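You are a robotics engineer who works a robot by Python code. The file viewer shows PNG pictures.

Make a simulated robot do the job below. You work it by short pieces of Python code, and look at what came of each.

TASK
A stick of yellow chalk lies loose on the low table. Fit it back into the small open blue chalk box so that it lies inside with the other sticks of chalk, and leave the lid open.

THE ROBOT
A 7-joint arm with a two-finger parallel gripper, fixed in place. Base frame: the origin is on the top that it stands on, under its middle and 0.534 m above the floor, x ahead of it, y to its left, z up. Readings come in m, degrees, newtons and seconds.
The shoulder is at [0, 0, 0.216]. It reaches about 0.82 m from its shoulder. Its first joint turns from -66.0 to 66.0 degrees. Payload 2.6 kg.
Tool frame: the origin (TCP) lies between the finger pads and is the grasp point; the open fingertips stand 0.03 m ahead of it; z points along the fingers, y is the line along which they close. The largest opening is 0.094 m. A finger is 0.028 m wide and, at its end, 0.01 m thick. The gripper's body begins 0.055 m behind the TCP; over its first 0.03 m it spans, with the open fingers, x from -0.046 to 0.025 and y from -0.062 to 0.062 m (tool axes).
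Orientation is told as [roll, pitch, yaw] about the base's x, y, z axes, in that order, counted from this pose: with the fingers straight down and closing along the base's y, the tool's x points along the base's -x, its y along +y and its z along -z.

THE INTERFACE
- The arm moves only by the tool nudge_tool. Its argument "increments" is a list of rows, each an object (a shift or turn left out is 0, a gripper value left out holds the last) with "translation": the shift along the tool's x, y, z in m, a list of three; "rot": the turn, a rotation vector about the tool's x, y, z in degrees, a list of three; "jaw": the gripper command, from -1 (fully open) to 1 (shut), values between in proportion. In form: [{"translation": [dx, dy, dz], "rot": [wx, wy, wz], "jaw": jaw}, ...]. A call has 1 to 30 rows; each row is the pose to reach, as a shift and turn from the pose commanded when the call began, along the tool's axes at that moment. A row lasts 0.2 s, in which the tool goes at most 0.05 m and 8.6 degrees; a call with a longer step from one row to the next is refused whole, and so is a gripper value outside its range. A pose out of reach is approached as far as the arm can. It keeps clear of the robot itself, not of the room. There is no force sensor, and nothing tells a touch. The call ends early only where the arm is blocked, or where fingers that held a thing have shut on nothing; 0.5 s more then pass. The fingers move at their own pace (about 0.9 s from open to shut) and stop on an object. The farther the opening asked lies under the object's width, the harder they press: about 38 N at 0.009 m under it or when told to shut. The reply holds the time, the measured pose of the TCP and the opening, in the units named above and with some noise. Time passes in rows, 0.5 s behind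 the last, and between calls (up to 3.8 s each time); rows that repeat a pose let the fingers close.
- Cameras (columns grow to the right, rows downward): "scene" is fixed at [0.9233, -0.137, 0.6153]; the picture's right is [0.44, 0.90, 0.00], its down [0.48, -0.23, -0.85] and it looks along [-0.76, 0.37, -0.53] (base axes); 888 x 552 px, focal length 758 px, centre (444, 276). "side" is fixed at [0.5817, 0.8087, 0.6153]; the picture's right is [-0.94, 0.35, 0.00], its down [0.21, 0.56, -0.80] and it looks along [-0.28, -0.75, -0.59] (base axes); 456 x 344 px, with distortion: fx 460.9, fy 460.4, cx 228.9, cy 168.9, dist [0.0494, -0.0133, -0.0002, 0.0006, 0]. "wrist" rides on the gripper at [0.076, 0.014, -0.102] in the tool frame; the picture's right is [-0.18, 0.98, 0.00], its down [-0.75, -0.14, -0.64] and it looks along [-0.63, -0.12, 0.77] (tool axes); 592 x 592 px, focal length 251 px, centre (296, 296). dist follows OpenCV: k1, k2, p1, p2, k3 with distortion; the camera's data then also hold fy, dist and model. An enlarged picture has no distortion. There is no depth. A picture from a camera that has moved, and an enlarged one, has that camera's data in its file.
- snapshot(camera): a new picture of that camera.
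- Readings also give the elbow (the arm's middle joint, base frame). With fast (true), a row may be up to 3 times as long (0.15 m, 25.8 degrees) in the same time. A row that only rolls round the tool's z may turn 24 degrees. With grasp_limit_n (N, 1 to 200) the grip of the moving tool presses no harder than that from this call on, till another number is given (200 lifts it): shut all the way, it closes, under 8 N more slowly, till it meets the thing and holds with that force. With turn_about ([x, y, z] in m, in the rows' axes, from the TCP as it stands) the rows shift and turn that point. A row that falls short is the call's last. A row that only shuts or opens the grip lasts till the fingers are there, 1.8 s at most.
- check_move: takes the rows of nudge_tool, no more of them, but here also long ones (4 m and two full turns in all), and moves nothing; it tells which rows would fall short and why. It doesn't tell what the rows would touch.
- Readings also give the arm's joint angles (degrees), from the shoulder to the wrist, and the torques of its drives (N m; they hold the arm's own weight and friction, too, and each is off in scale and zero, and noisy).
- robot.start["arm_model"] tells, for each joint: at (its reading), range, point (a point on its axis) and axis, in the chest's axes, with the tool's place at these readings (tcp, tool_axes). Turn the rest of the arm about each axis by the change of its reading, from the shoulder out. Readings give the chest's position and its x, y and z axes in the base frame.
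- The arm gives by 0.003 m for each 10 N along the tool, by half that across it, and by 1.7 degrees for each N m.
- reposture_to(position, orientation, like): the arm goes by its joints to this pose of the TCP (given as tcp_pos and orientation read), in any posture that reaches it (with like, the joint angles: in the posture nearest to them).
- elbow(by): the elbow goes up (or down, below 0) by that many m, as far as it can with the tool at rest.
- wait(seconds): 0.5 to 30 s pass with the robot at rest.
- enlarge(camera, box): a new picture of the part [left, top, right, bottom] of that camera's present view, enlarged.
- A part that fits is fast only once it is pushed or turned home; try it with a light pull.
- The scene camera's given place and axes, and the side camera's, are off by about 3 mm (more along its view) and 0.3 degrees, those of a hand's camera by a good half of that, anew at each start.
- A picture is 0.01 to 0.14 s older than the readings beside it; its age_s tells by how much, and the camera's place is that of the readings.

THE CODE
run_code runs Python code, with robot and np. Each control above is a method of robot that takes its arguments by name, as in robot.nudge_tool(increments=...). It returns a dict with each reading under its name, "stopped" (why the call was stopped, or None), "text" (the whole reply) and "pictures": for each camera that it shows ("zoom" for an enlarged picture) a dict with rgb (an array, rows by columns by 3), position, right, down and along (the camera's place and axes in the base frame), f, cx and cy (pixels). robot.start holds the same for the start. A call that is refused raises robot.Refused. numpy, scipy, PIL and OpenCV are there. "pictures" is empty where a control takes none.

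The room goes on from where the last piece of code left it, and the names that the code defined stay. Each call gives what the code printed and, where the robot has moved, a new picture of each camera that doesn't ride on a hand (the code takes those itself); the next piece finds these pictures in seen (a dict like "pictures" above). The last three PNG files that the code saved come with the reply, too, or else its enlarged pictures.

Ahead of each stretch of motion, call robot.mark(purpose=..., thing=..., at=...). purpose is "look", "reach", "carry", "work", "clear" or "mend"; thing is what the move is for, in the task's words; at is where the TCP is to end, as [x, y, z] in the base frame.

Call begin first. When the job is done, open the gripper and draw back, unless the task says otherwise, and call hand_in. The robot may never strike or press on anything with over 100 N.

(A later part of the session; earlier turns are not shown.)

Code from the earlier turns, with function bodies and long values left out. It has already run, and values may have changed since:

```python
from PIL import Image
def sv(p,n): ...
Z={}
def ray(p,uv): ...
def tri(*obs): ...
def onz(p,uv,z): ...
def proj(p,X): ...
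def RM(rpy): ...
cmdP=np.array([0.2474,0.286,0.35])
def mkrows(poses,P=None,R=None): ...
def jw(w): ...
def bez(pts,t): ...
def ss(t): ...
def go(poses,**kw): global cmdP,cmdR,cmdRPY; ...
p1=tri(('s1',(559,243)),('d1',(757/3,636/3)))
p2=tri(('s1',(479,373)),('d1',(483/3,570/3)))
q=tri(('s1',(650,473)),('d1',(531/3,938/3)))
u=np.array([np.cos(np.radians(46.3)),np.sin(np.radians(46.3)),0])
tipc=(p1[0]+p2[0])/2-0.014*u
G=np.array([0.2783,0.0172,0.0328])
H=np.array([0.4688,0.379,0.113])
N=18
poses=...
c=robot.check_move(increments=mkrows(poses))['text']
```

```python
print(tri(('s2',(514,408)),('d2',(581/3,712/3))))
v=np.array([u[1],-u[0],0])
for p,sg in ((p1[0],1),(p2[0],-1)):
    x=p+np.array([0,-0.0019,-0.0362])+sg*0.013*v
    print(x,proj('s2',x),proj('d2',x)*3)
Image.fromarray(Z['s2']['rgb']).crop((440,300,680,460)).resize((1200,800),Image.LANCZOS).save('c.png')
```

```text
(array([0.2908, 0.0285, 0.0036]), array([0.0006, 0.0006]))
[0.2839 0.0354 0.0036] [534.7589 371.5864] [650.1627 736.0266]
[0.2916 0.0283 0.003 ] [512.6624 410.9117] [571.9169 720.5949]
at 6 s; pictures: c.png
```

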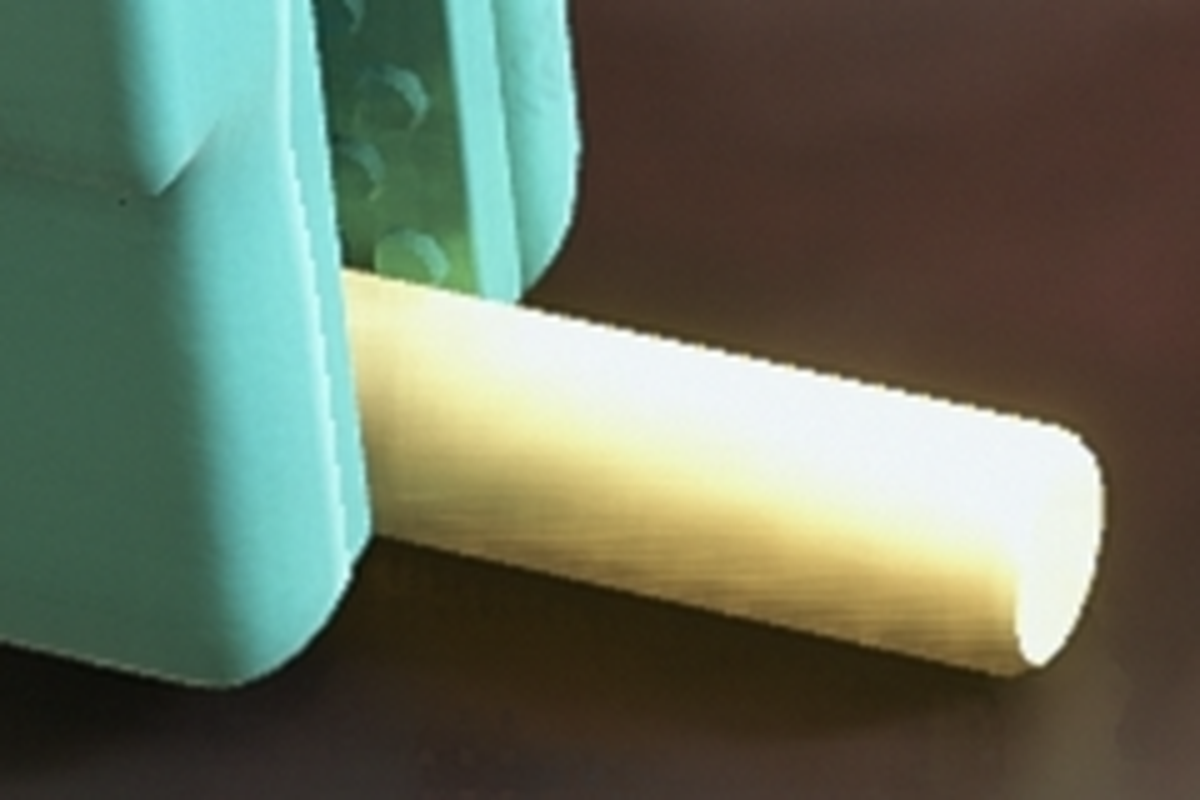

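```python
N=22
poses=[(bez([G,[G[0],G[1],0.17],[H[0],H[1],0.19],H],ss(i/N)),[0,0,46+(112.7-46)*ss((i-2)/(N-4))],1) for i in range(1,N+1)]
print(max(np.linalg.norm(a[0]-b[0]) for a,b in zip(poses[:-1],poses[1:])))
c=robot.check_move(increments=mkrows(poses))['text'];print(c)
if 'every row' in c:
    robot.mark(purpose='carry',thing='yellow chalk',at=[0.4688,0.379,0.087])
    r=go(poses)
    Z['w3z']=robot.enlarge(camera='wrist',box=[190,120,410,340])['pictures']['zoom'];sv(Z['w3z'],'w3z.png')
    Z['s3']=robot.enlarge(camera='scene',box=[605,335,775,445])['pictures']['zoom'];sv(Z['s3'],'s3.png')
    Z['d3']=robot.enlarge(camera='side',box=[145,246,260,334])['pictures']['zoom'];Image.fromarray(Z['d3']['rgb']).resize((1368,1041),Image.LANCZOS).save('d3.png')
```

```text
0.04196828972177148
every row is in reach
t: 10.2
tcp_pos: [0.4694, 0.3785, 0.1124]
orientation: [0.0, -0.3, 112.5]
gripper_width: 0.0087
joint angles: [-40.0, 64.4, -3.9, 33.0, -26.7, 99.2, -105.1]
joint torques: [0.23, -15.04, -0.06, -5.14, 0.11, 0.08, 0.12]
elbow: [0.2248, 0.1856, 0.3258]
joints allow a turn about the tool's z of: [290.0, -70.0]
chest position: [-0.0007, -0.0004, 0.2165]
chest axes: [[1.0, 0.0, 0.0], [0.0, 1.0, 0.0], [0.0, 0.0, 1.0]] None
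at 10 s; pictures: scene, side, w3z.png, s3.png, d3.png
```

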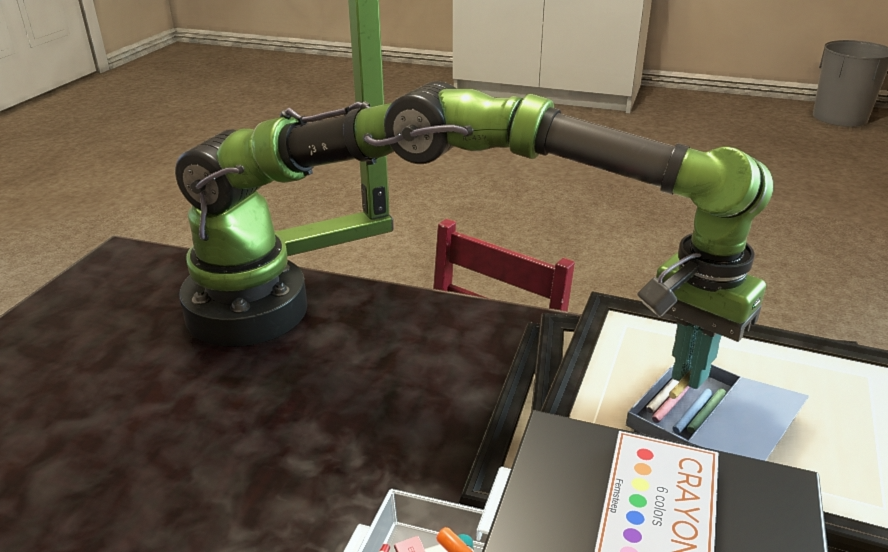

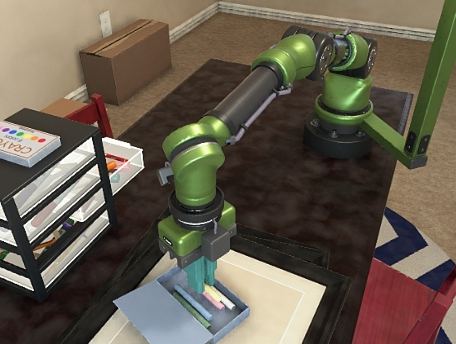

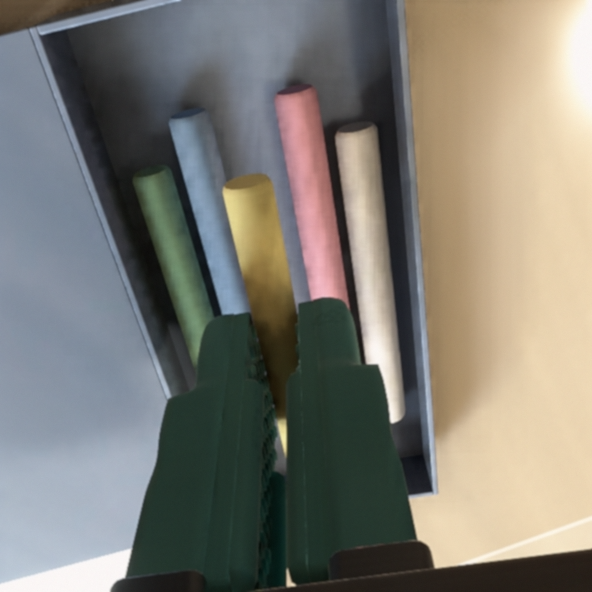

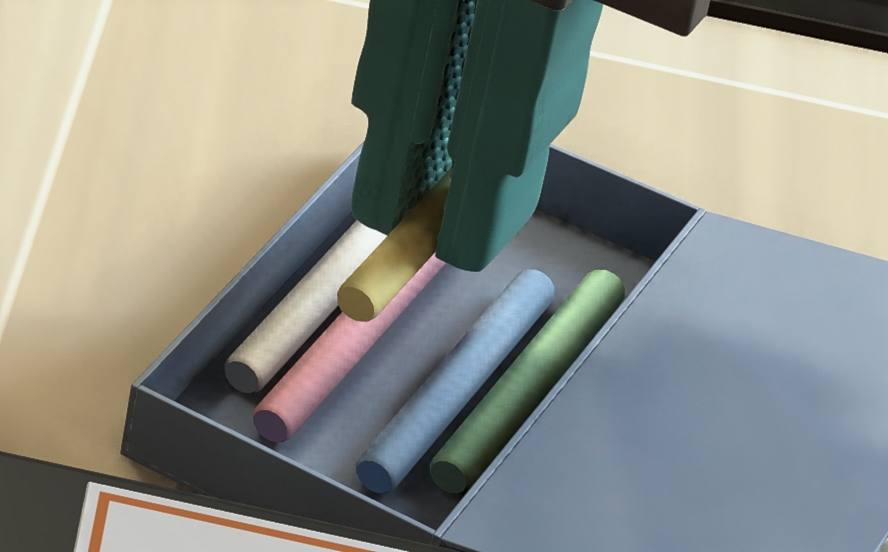

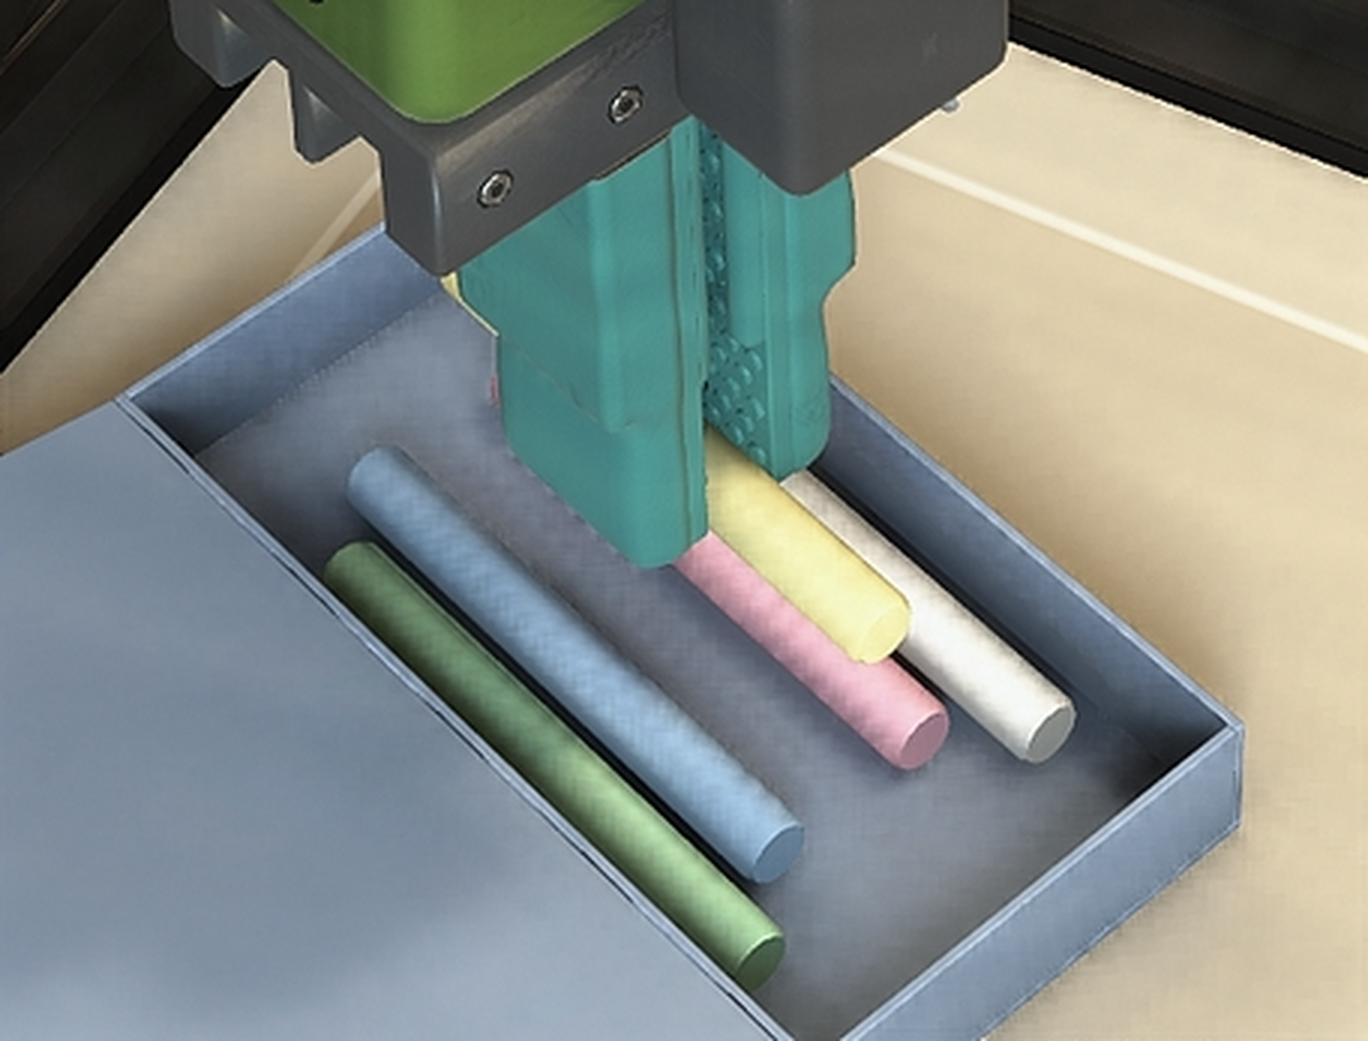

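```python
from scipy.optimize import least_squares
obs={'wh':((241,377),(1051,735),(356,127)),'pk':((271,426),(925,741),(294,89)),'bl':((374,476),(779,854),(187,113)),'gr':((448,477),(760,962),(150,171)),'ye':((356,303),(884,635),(246,182))}
def dv(y,p): y,p=np.radians([y,p]);return np.array([np.cos(y)*np.cos(p),np.sin(y)*np.cos(p),np.sin(p)])
U=dv(112.8,0);V=np.array([U[1],-U[0],0]);C=np.array([0.4684,0.3826,0])
B=np.array([U,V,[0,0,1]])
for k,(s,d,w) in obs.items():
    dd=dv(112.5,-0.2) if k=='ye' else dv(112.9,0.7)
    f=least_squares(lambda x:np.r_[proj('s3',x-0.04*dd)-s,proj('d3',x+0.04*dd)*3-d],[0.47,0.38,0.05])
    t=tri(('s3',s),('w3z',w))
    print(k,B@(f.x-C),f.fun.round(1),'| scene+wrist near end',B@(t[0]-C),t[1],'| wrist',B@(onz('w3z',w,f.x[2]-0.04*dd[2])-C))
for s,w in [((437,257),(250,313)),((386,234),(299,303))]: 
    t=tri(('s3',s),('w3z',w));print(B@(t[0]-C),t[1])
dd=dv(112.5,0)
f=least_squares(lambda x:np.r_[proj('s3',x-0.014*dd)-(437,257),proj('d3',x+0.014*dd)*3-(708,535)],[0.47,0.38,0.05]);print(B@(f.x-C),f.fun)
```

```text
wh [ 0.0048 -0.0235  0.051 ] [ 0.9  1.   0.6 -0.6] | scene+wrist near end [-0.0387 -0.0238  0.0533] [0.0013 0.0013] | wrist [-0.0386 -0.0252  0.0505]
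pk [-0.005  -0.0115  0.0512] [-0. -0. -0.  0.] | scene+wrist near end [-0.0483 -0.0117  0.0529] [0.0015 0.0015] | wrist [-0.0485 -0.013   0.0507]
bl [-0.0049  0.0124  0.0514] [ 0.2  0.2  0.1 -0.1] | scene+wrist near end [-0.0479  0.0118  0.0526] [0.0016 0.0016] | wrist [-0.0484  0.0107  0.0509]
gr [0.0049 0.0241 0.0516] [-0.9 -0.9 -0.5  0.5] | scene+wrist near end [-0.0377  0.0236  0.0521] [0.0017 0.0017] | wrist [-0.0385  0.0224  0.0512]
ye [ 0.0006 -0.0005  0.0874] [ 0.3  0.3  0.2 -0.2] | scene+wrist near end [-0.0419 -0.0015  0.0887] [0.0016 0.0016] | wrist [-0.0425 -0.0027  0.0875]
[-0.0155  0.0039  0.0867] [0.0019 0.0019]
[-0.017  -0.0069  0.0884] [0.0014 0.0014]
[0.0009 0.0048 0.0864] [-0.2679 -0.285  -0.1602  0.1584]
at 10 s; pictures: none, as the robot has not moved
```

```python
P=H+0.0012*V+0.001*U+np.array([0,0,-0.0286])
robot.mark(purpose='carry',thing='yellow chalk',at=P.tolist())
N=6
r=go([(H+(P-H)*ss(i/N),[0,0,112.7+0.3*i/N],1) for i in range(1,N+1)])
Z['w4z']=robot.enlarge(camera='wrist',box=[190,120,410,340])['pictures']['zoom'];sv(Z['w4z'],'w4z.png')
Z['s4']=robot.enlarge(camera='scene',box=[605,335,775,445])['pictures']['zoom'];sv(Z['s4'],'s4.png')
Z['d4']=robot.enlarge(camera='side',box=[145,246,260,334])['pictures']['zoom'];Image.fromarray(Z['d4']['rgb']).resize((1368,1041),Image.LANCZOS).save('d4.png')
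```

```text
t: 11.8
tcp_pos: [0.4705, 0.38, 0.0836]
orientation: [0.0, -0.3, 113.0]
gripper_width: 0.0087
joint angles: [-39.8, 66.1, -3.0, 35.1, -25.3, 94.3, -103.3]
joint torques: [0.55, -15.05, -0.06, -5.15, 0.09, 0.14, 0.11]
elbow: [0.2232, 0.1853, 0.3142]
joints allow a turn about the tool's z of: [290.0, -70.0]
chest position: [-0.0007, -0.0004, 0.2165]
chest axes: [[1.0, 0.0, 0.0], [0.0, 1.0, 0.0], [0.0, 0.0, 1.0]] None
at 12 s; pictures: scene, side, w4z.png, s4.png, d4.png
```

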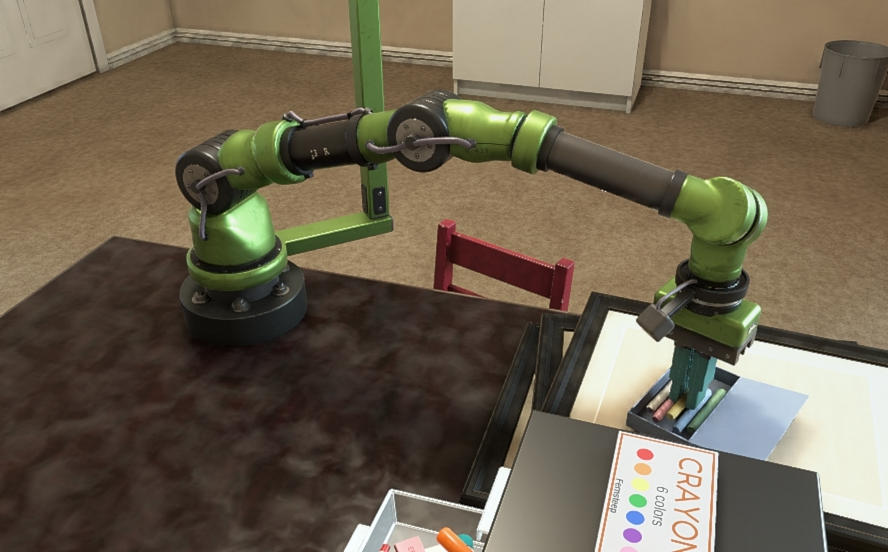

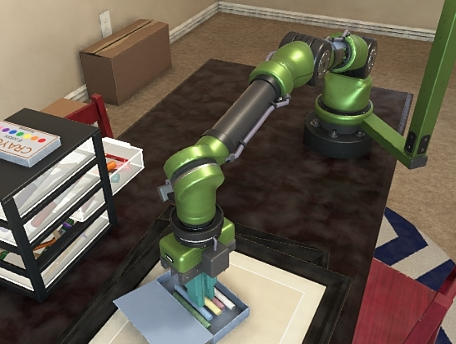

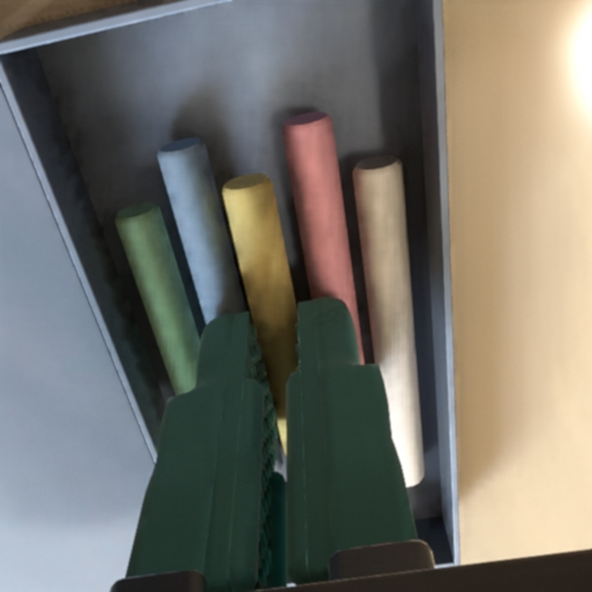

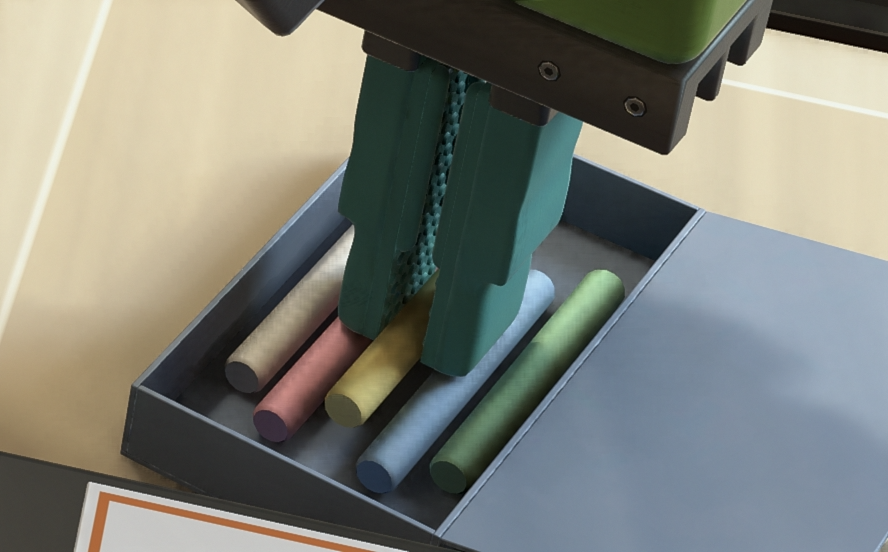

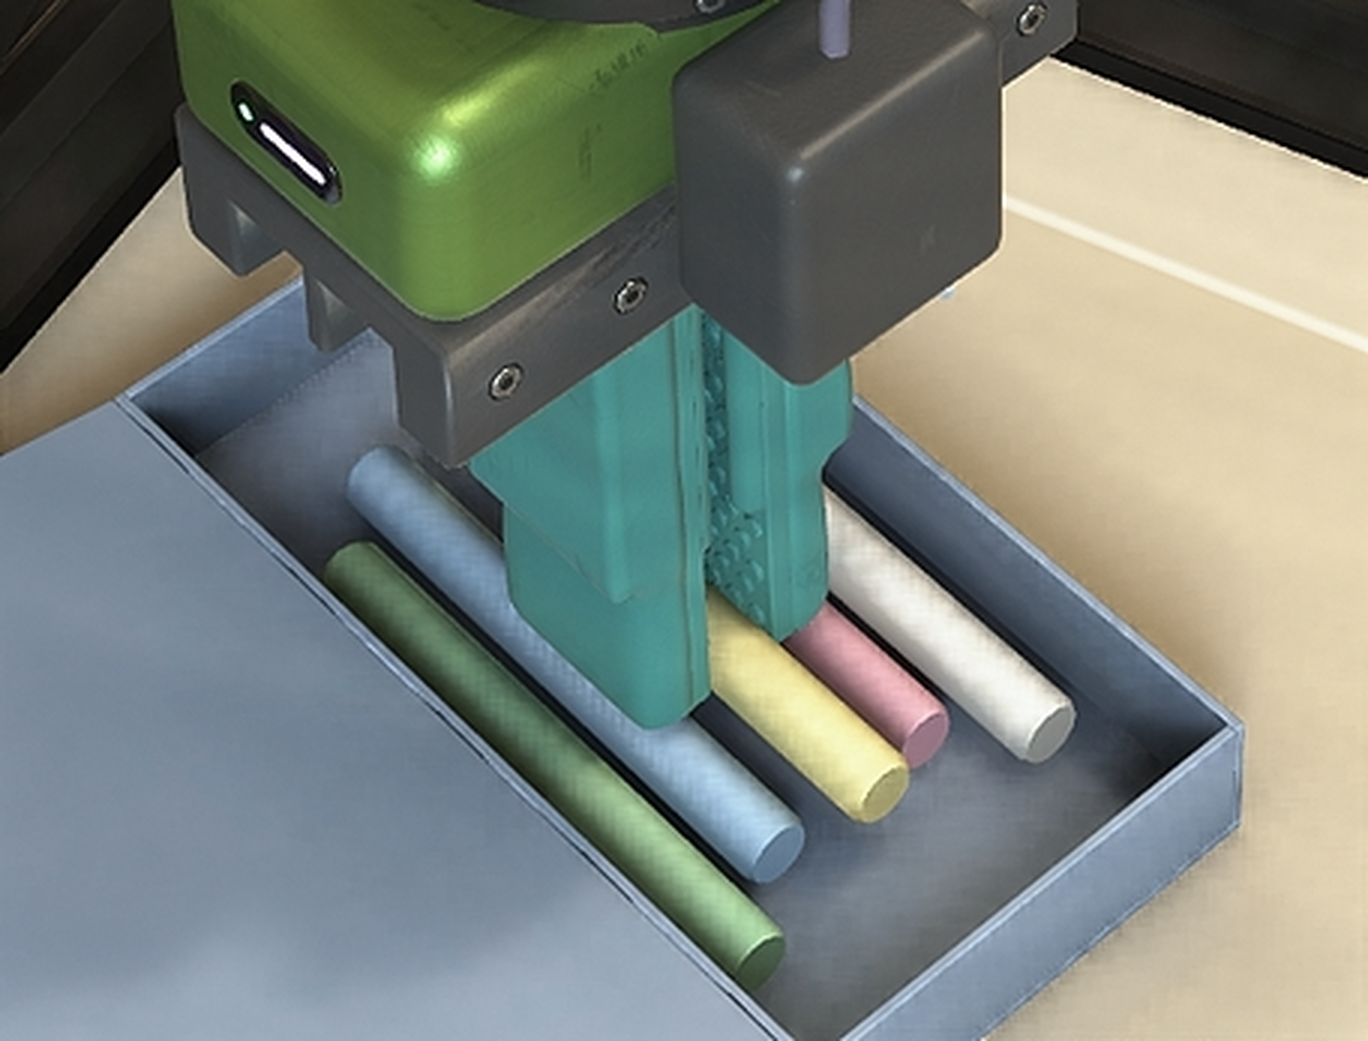

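```python
E=P+np.array([0,0,0.15])
robot.mark(purpose='clear',thing='yellow chalk',at=E.tolist())
r=go([(P,[0,0,113],jw(0.018))])
if r['gripper_width']>0.015:
    N=9
    poses=[(P+(E-P)*ss(i/N),[0,0,113],jw(0.018) if i<=3 else jw(0.018)+(-1-jw(0.018))*min(1,(i-3)/4)) for i in range(1,N+1)]
    r=go(poses)
Z['w5z']=robot.enlarge(camera='wrist',box=[200,70,380,250])['pictures']['zoom'];sv(Z['w5z'],'w5z.png')
Z['s5']=robot.enlarge(camera='scene',box=[615,335,815,475])['pictures']['zoom'];sv(Z['s5'],'s5.png')
Z['d5']=robot.enlarge(camera='side',box=[145,246,260,334])['pictures']['zoom'];Image.fromarray(Z['d5']['rgb']).resize((1368,1041),Image.LANCZOS).save('d5.png')
```

```text
t: 12.5
tcp_pos: [0.4718, 0.3802, 0.0845]
orientation: [0.0, -0.3, 113.0]
gripper_width: 0.0175
joint angles: [-39.8, 66.5, -3.1, 34.3, -25.4, 94.7, -103.5]
joint torques: [0.18, -14.92, -0.21, -5.21, 0.07, 0.19, 0.07]
elbow: [0.2271, 0.1878, 0.3151]
joints allow a turn about the tool's z of: [290.0, -70.0]
chest position: [-0.0007, -0.0004, 0.2165]
chest axes: [[1.0, 0.0, 0.0], [0.0, 1.0, 0.0], [0.0, 0.0, 1.0]] None
t: 14.0
tcp_pos: [0.4686, 0.3789, 0.1734]
orientation: [-0.1, -0.1, 113.0]
gripper_width: 0.0746
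joint angles: [-39.7, 70.2, -8.1, 10.3, -35.1, 123.4, -117.7]
joint torques: [0.61, -14.22, 0.01, -5.39, 0.14, 0.1, 0.13]
elbow: [0.232, 0.1873, 0.292]
out of reach, approached as far as the arm can: row 6 (row 6: the arm is stretched; short by 0.023 m and 0.0 degrees)
joints allow a turn about the tool's z of: [290.0, -60.0]
chest position: [-0.0007, -0.0004, 0.2165]
chest axes: [[1.0, 0.0, 0.0], [0.0, 1.0, 0.0], [0.0, 0.0, 1.0]] None
at 14 s; pictures: scene, side, w5z.png, s5.png, d5.png
```

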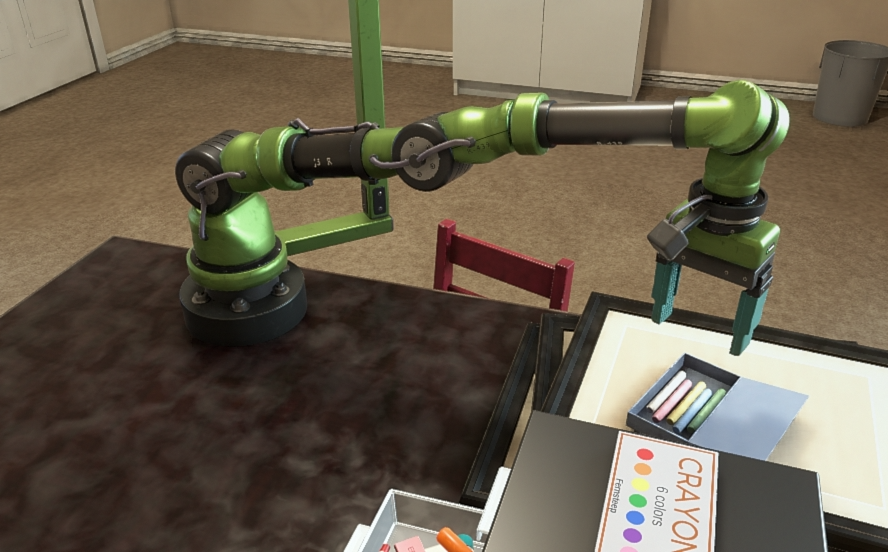

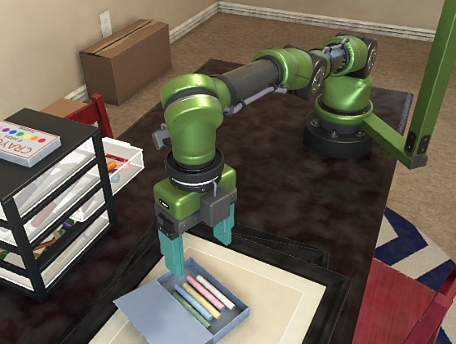

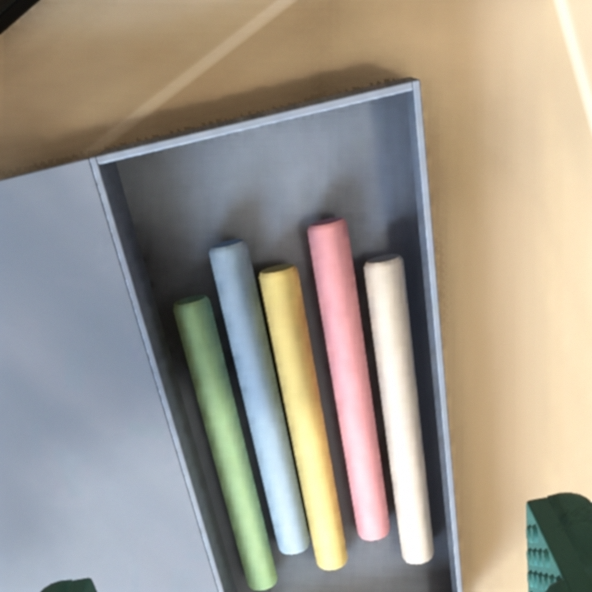

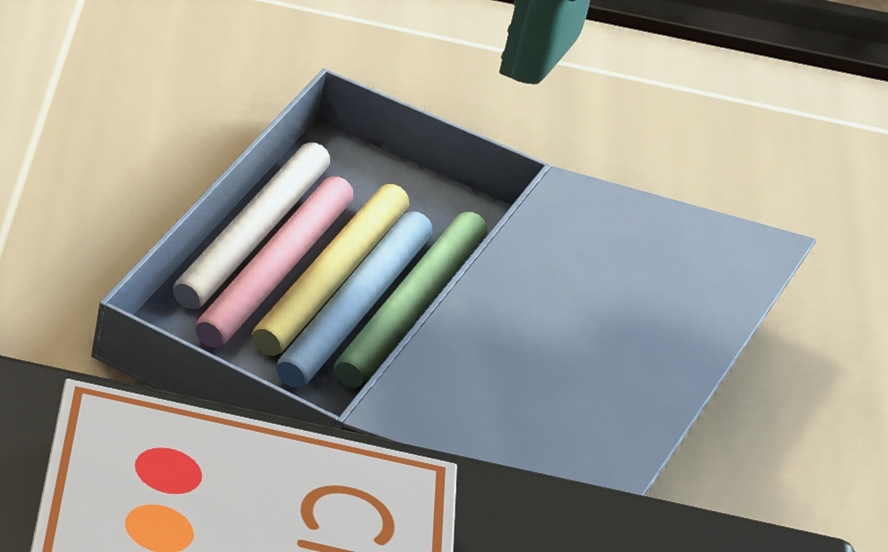

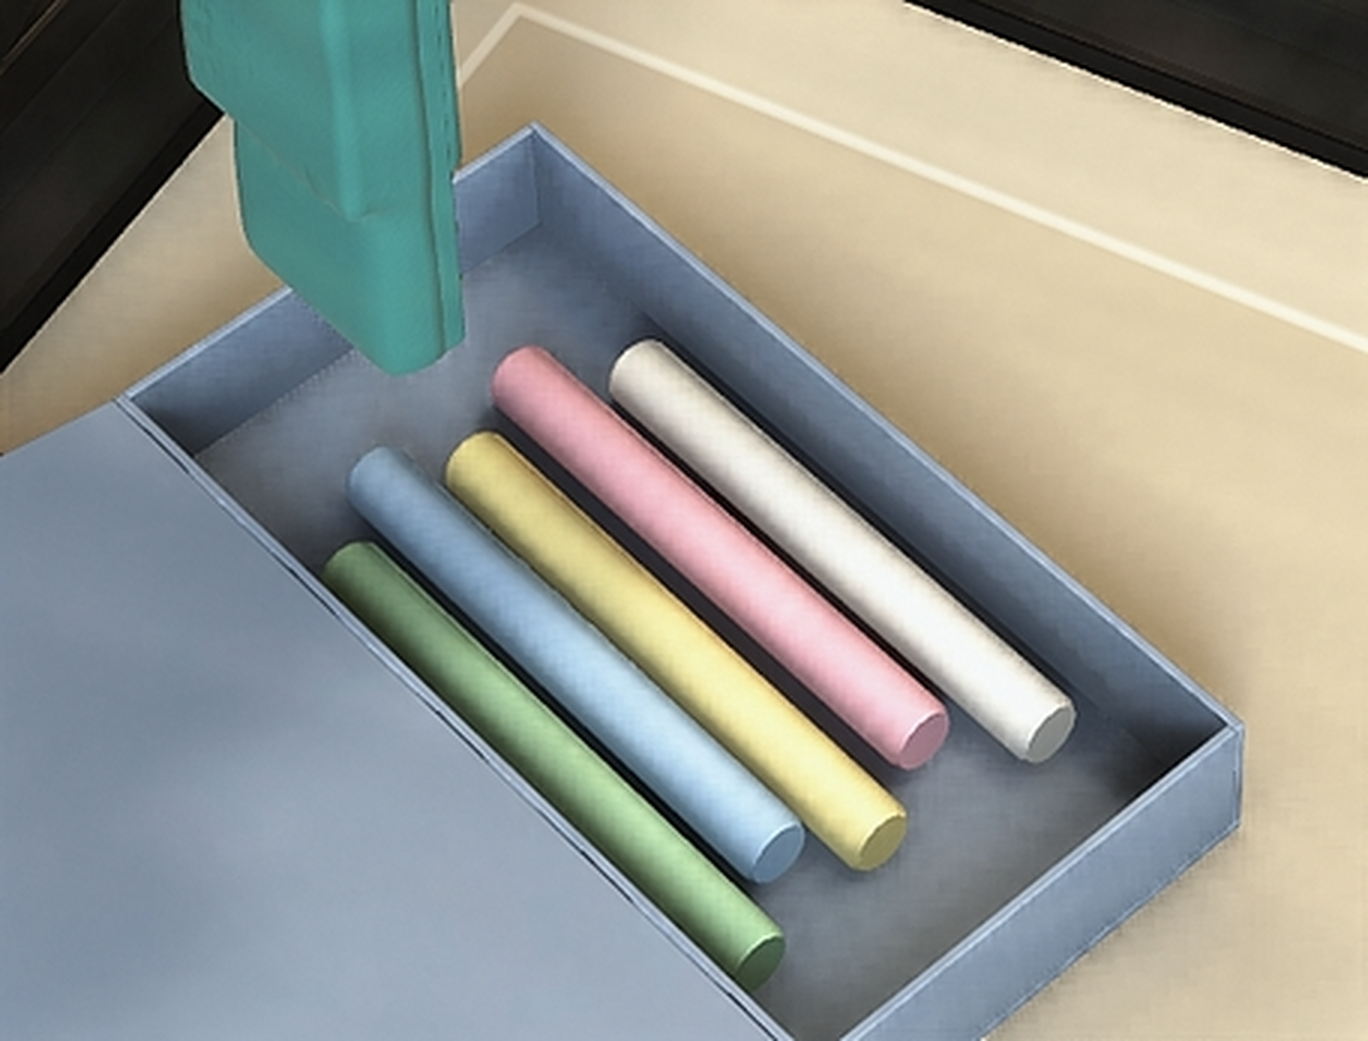

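```python
dd=dv(112.9,0.7)
f=least_squares(lambda x:np.r_[proj('s5',x-0.04*dd)-(266,342),proj('d5',x+0.04*dd)*3-(882,841)],[0.47,0.38,0.05]);print(B@(f.x-C),f.fun)
```

```text
[0.0021 0.002  0.0513] [ 1.1262  1.1741  0.5347 -0.5132]
at 14 s; pictures: none, as the robot has not moved
```

Request:
hand_in()

```text
Handed in.
```

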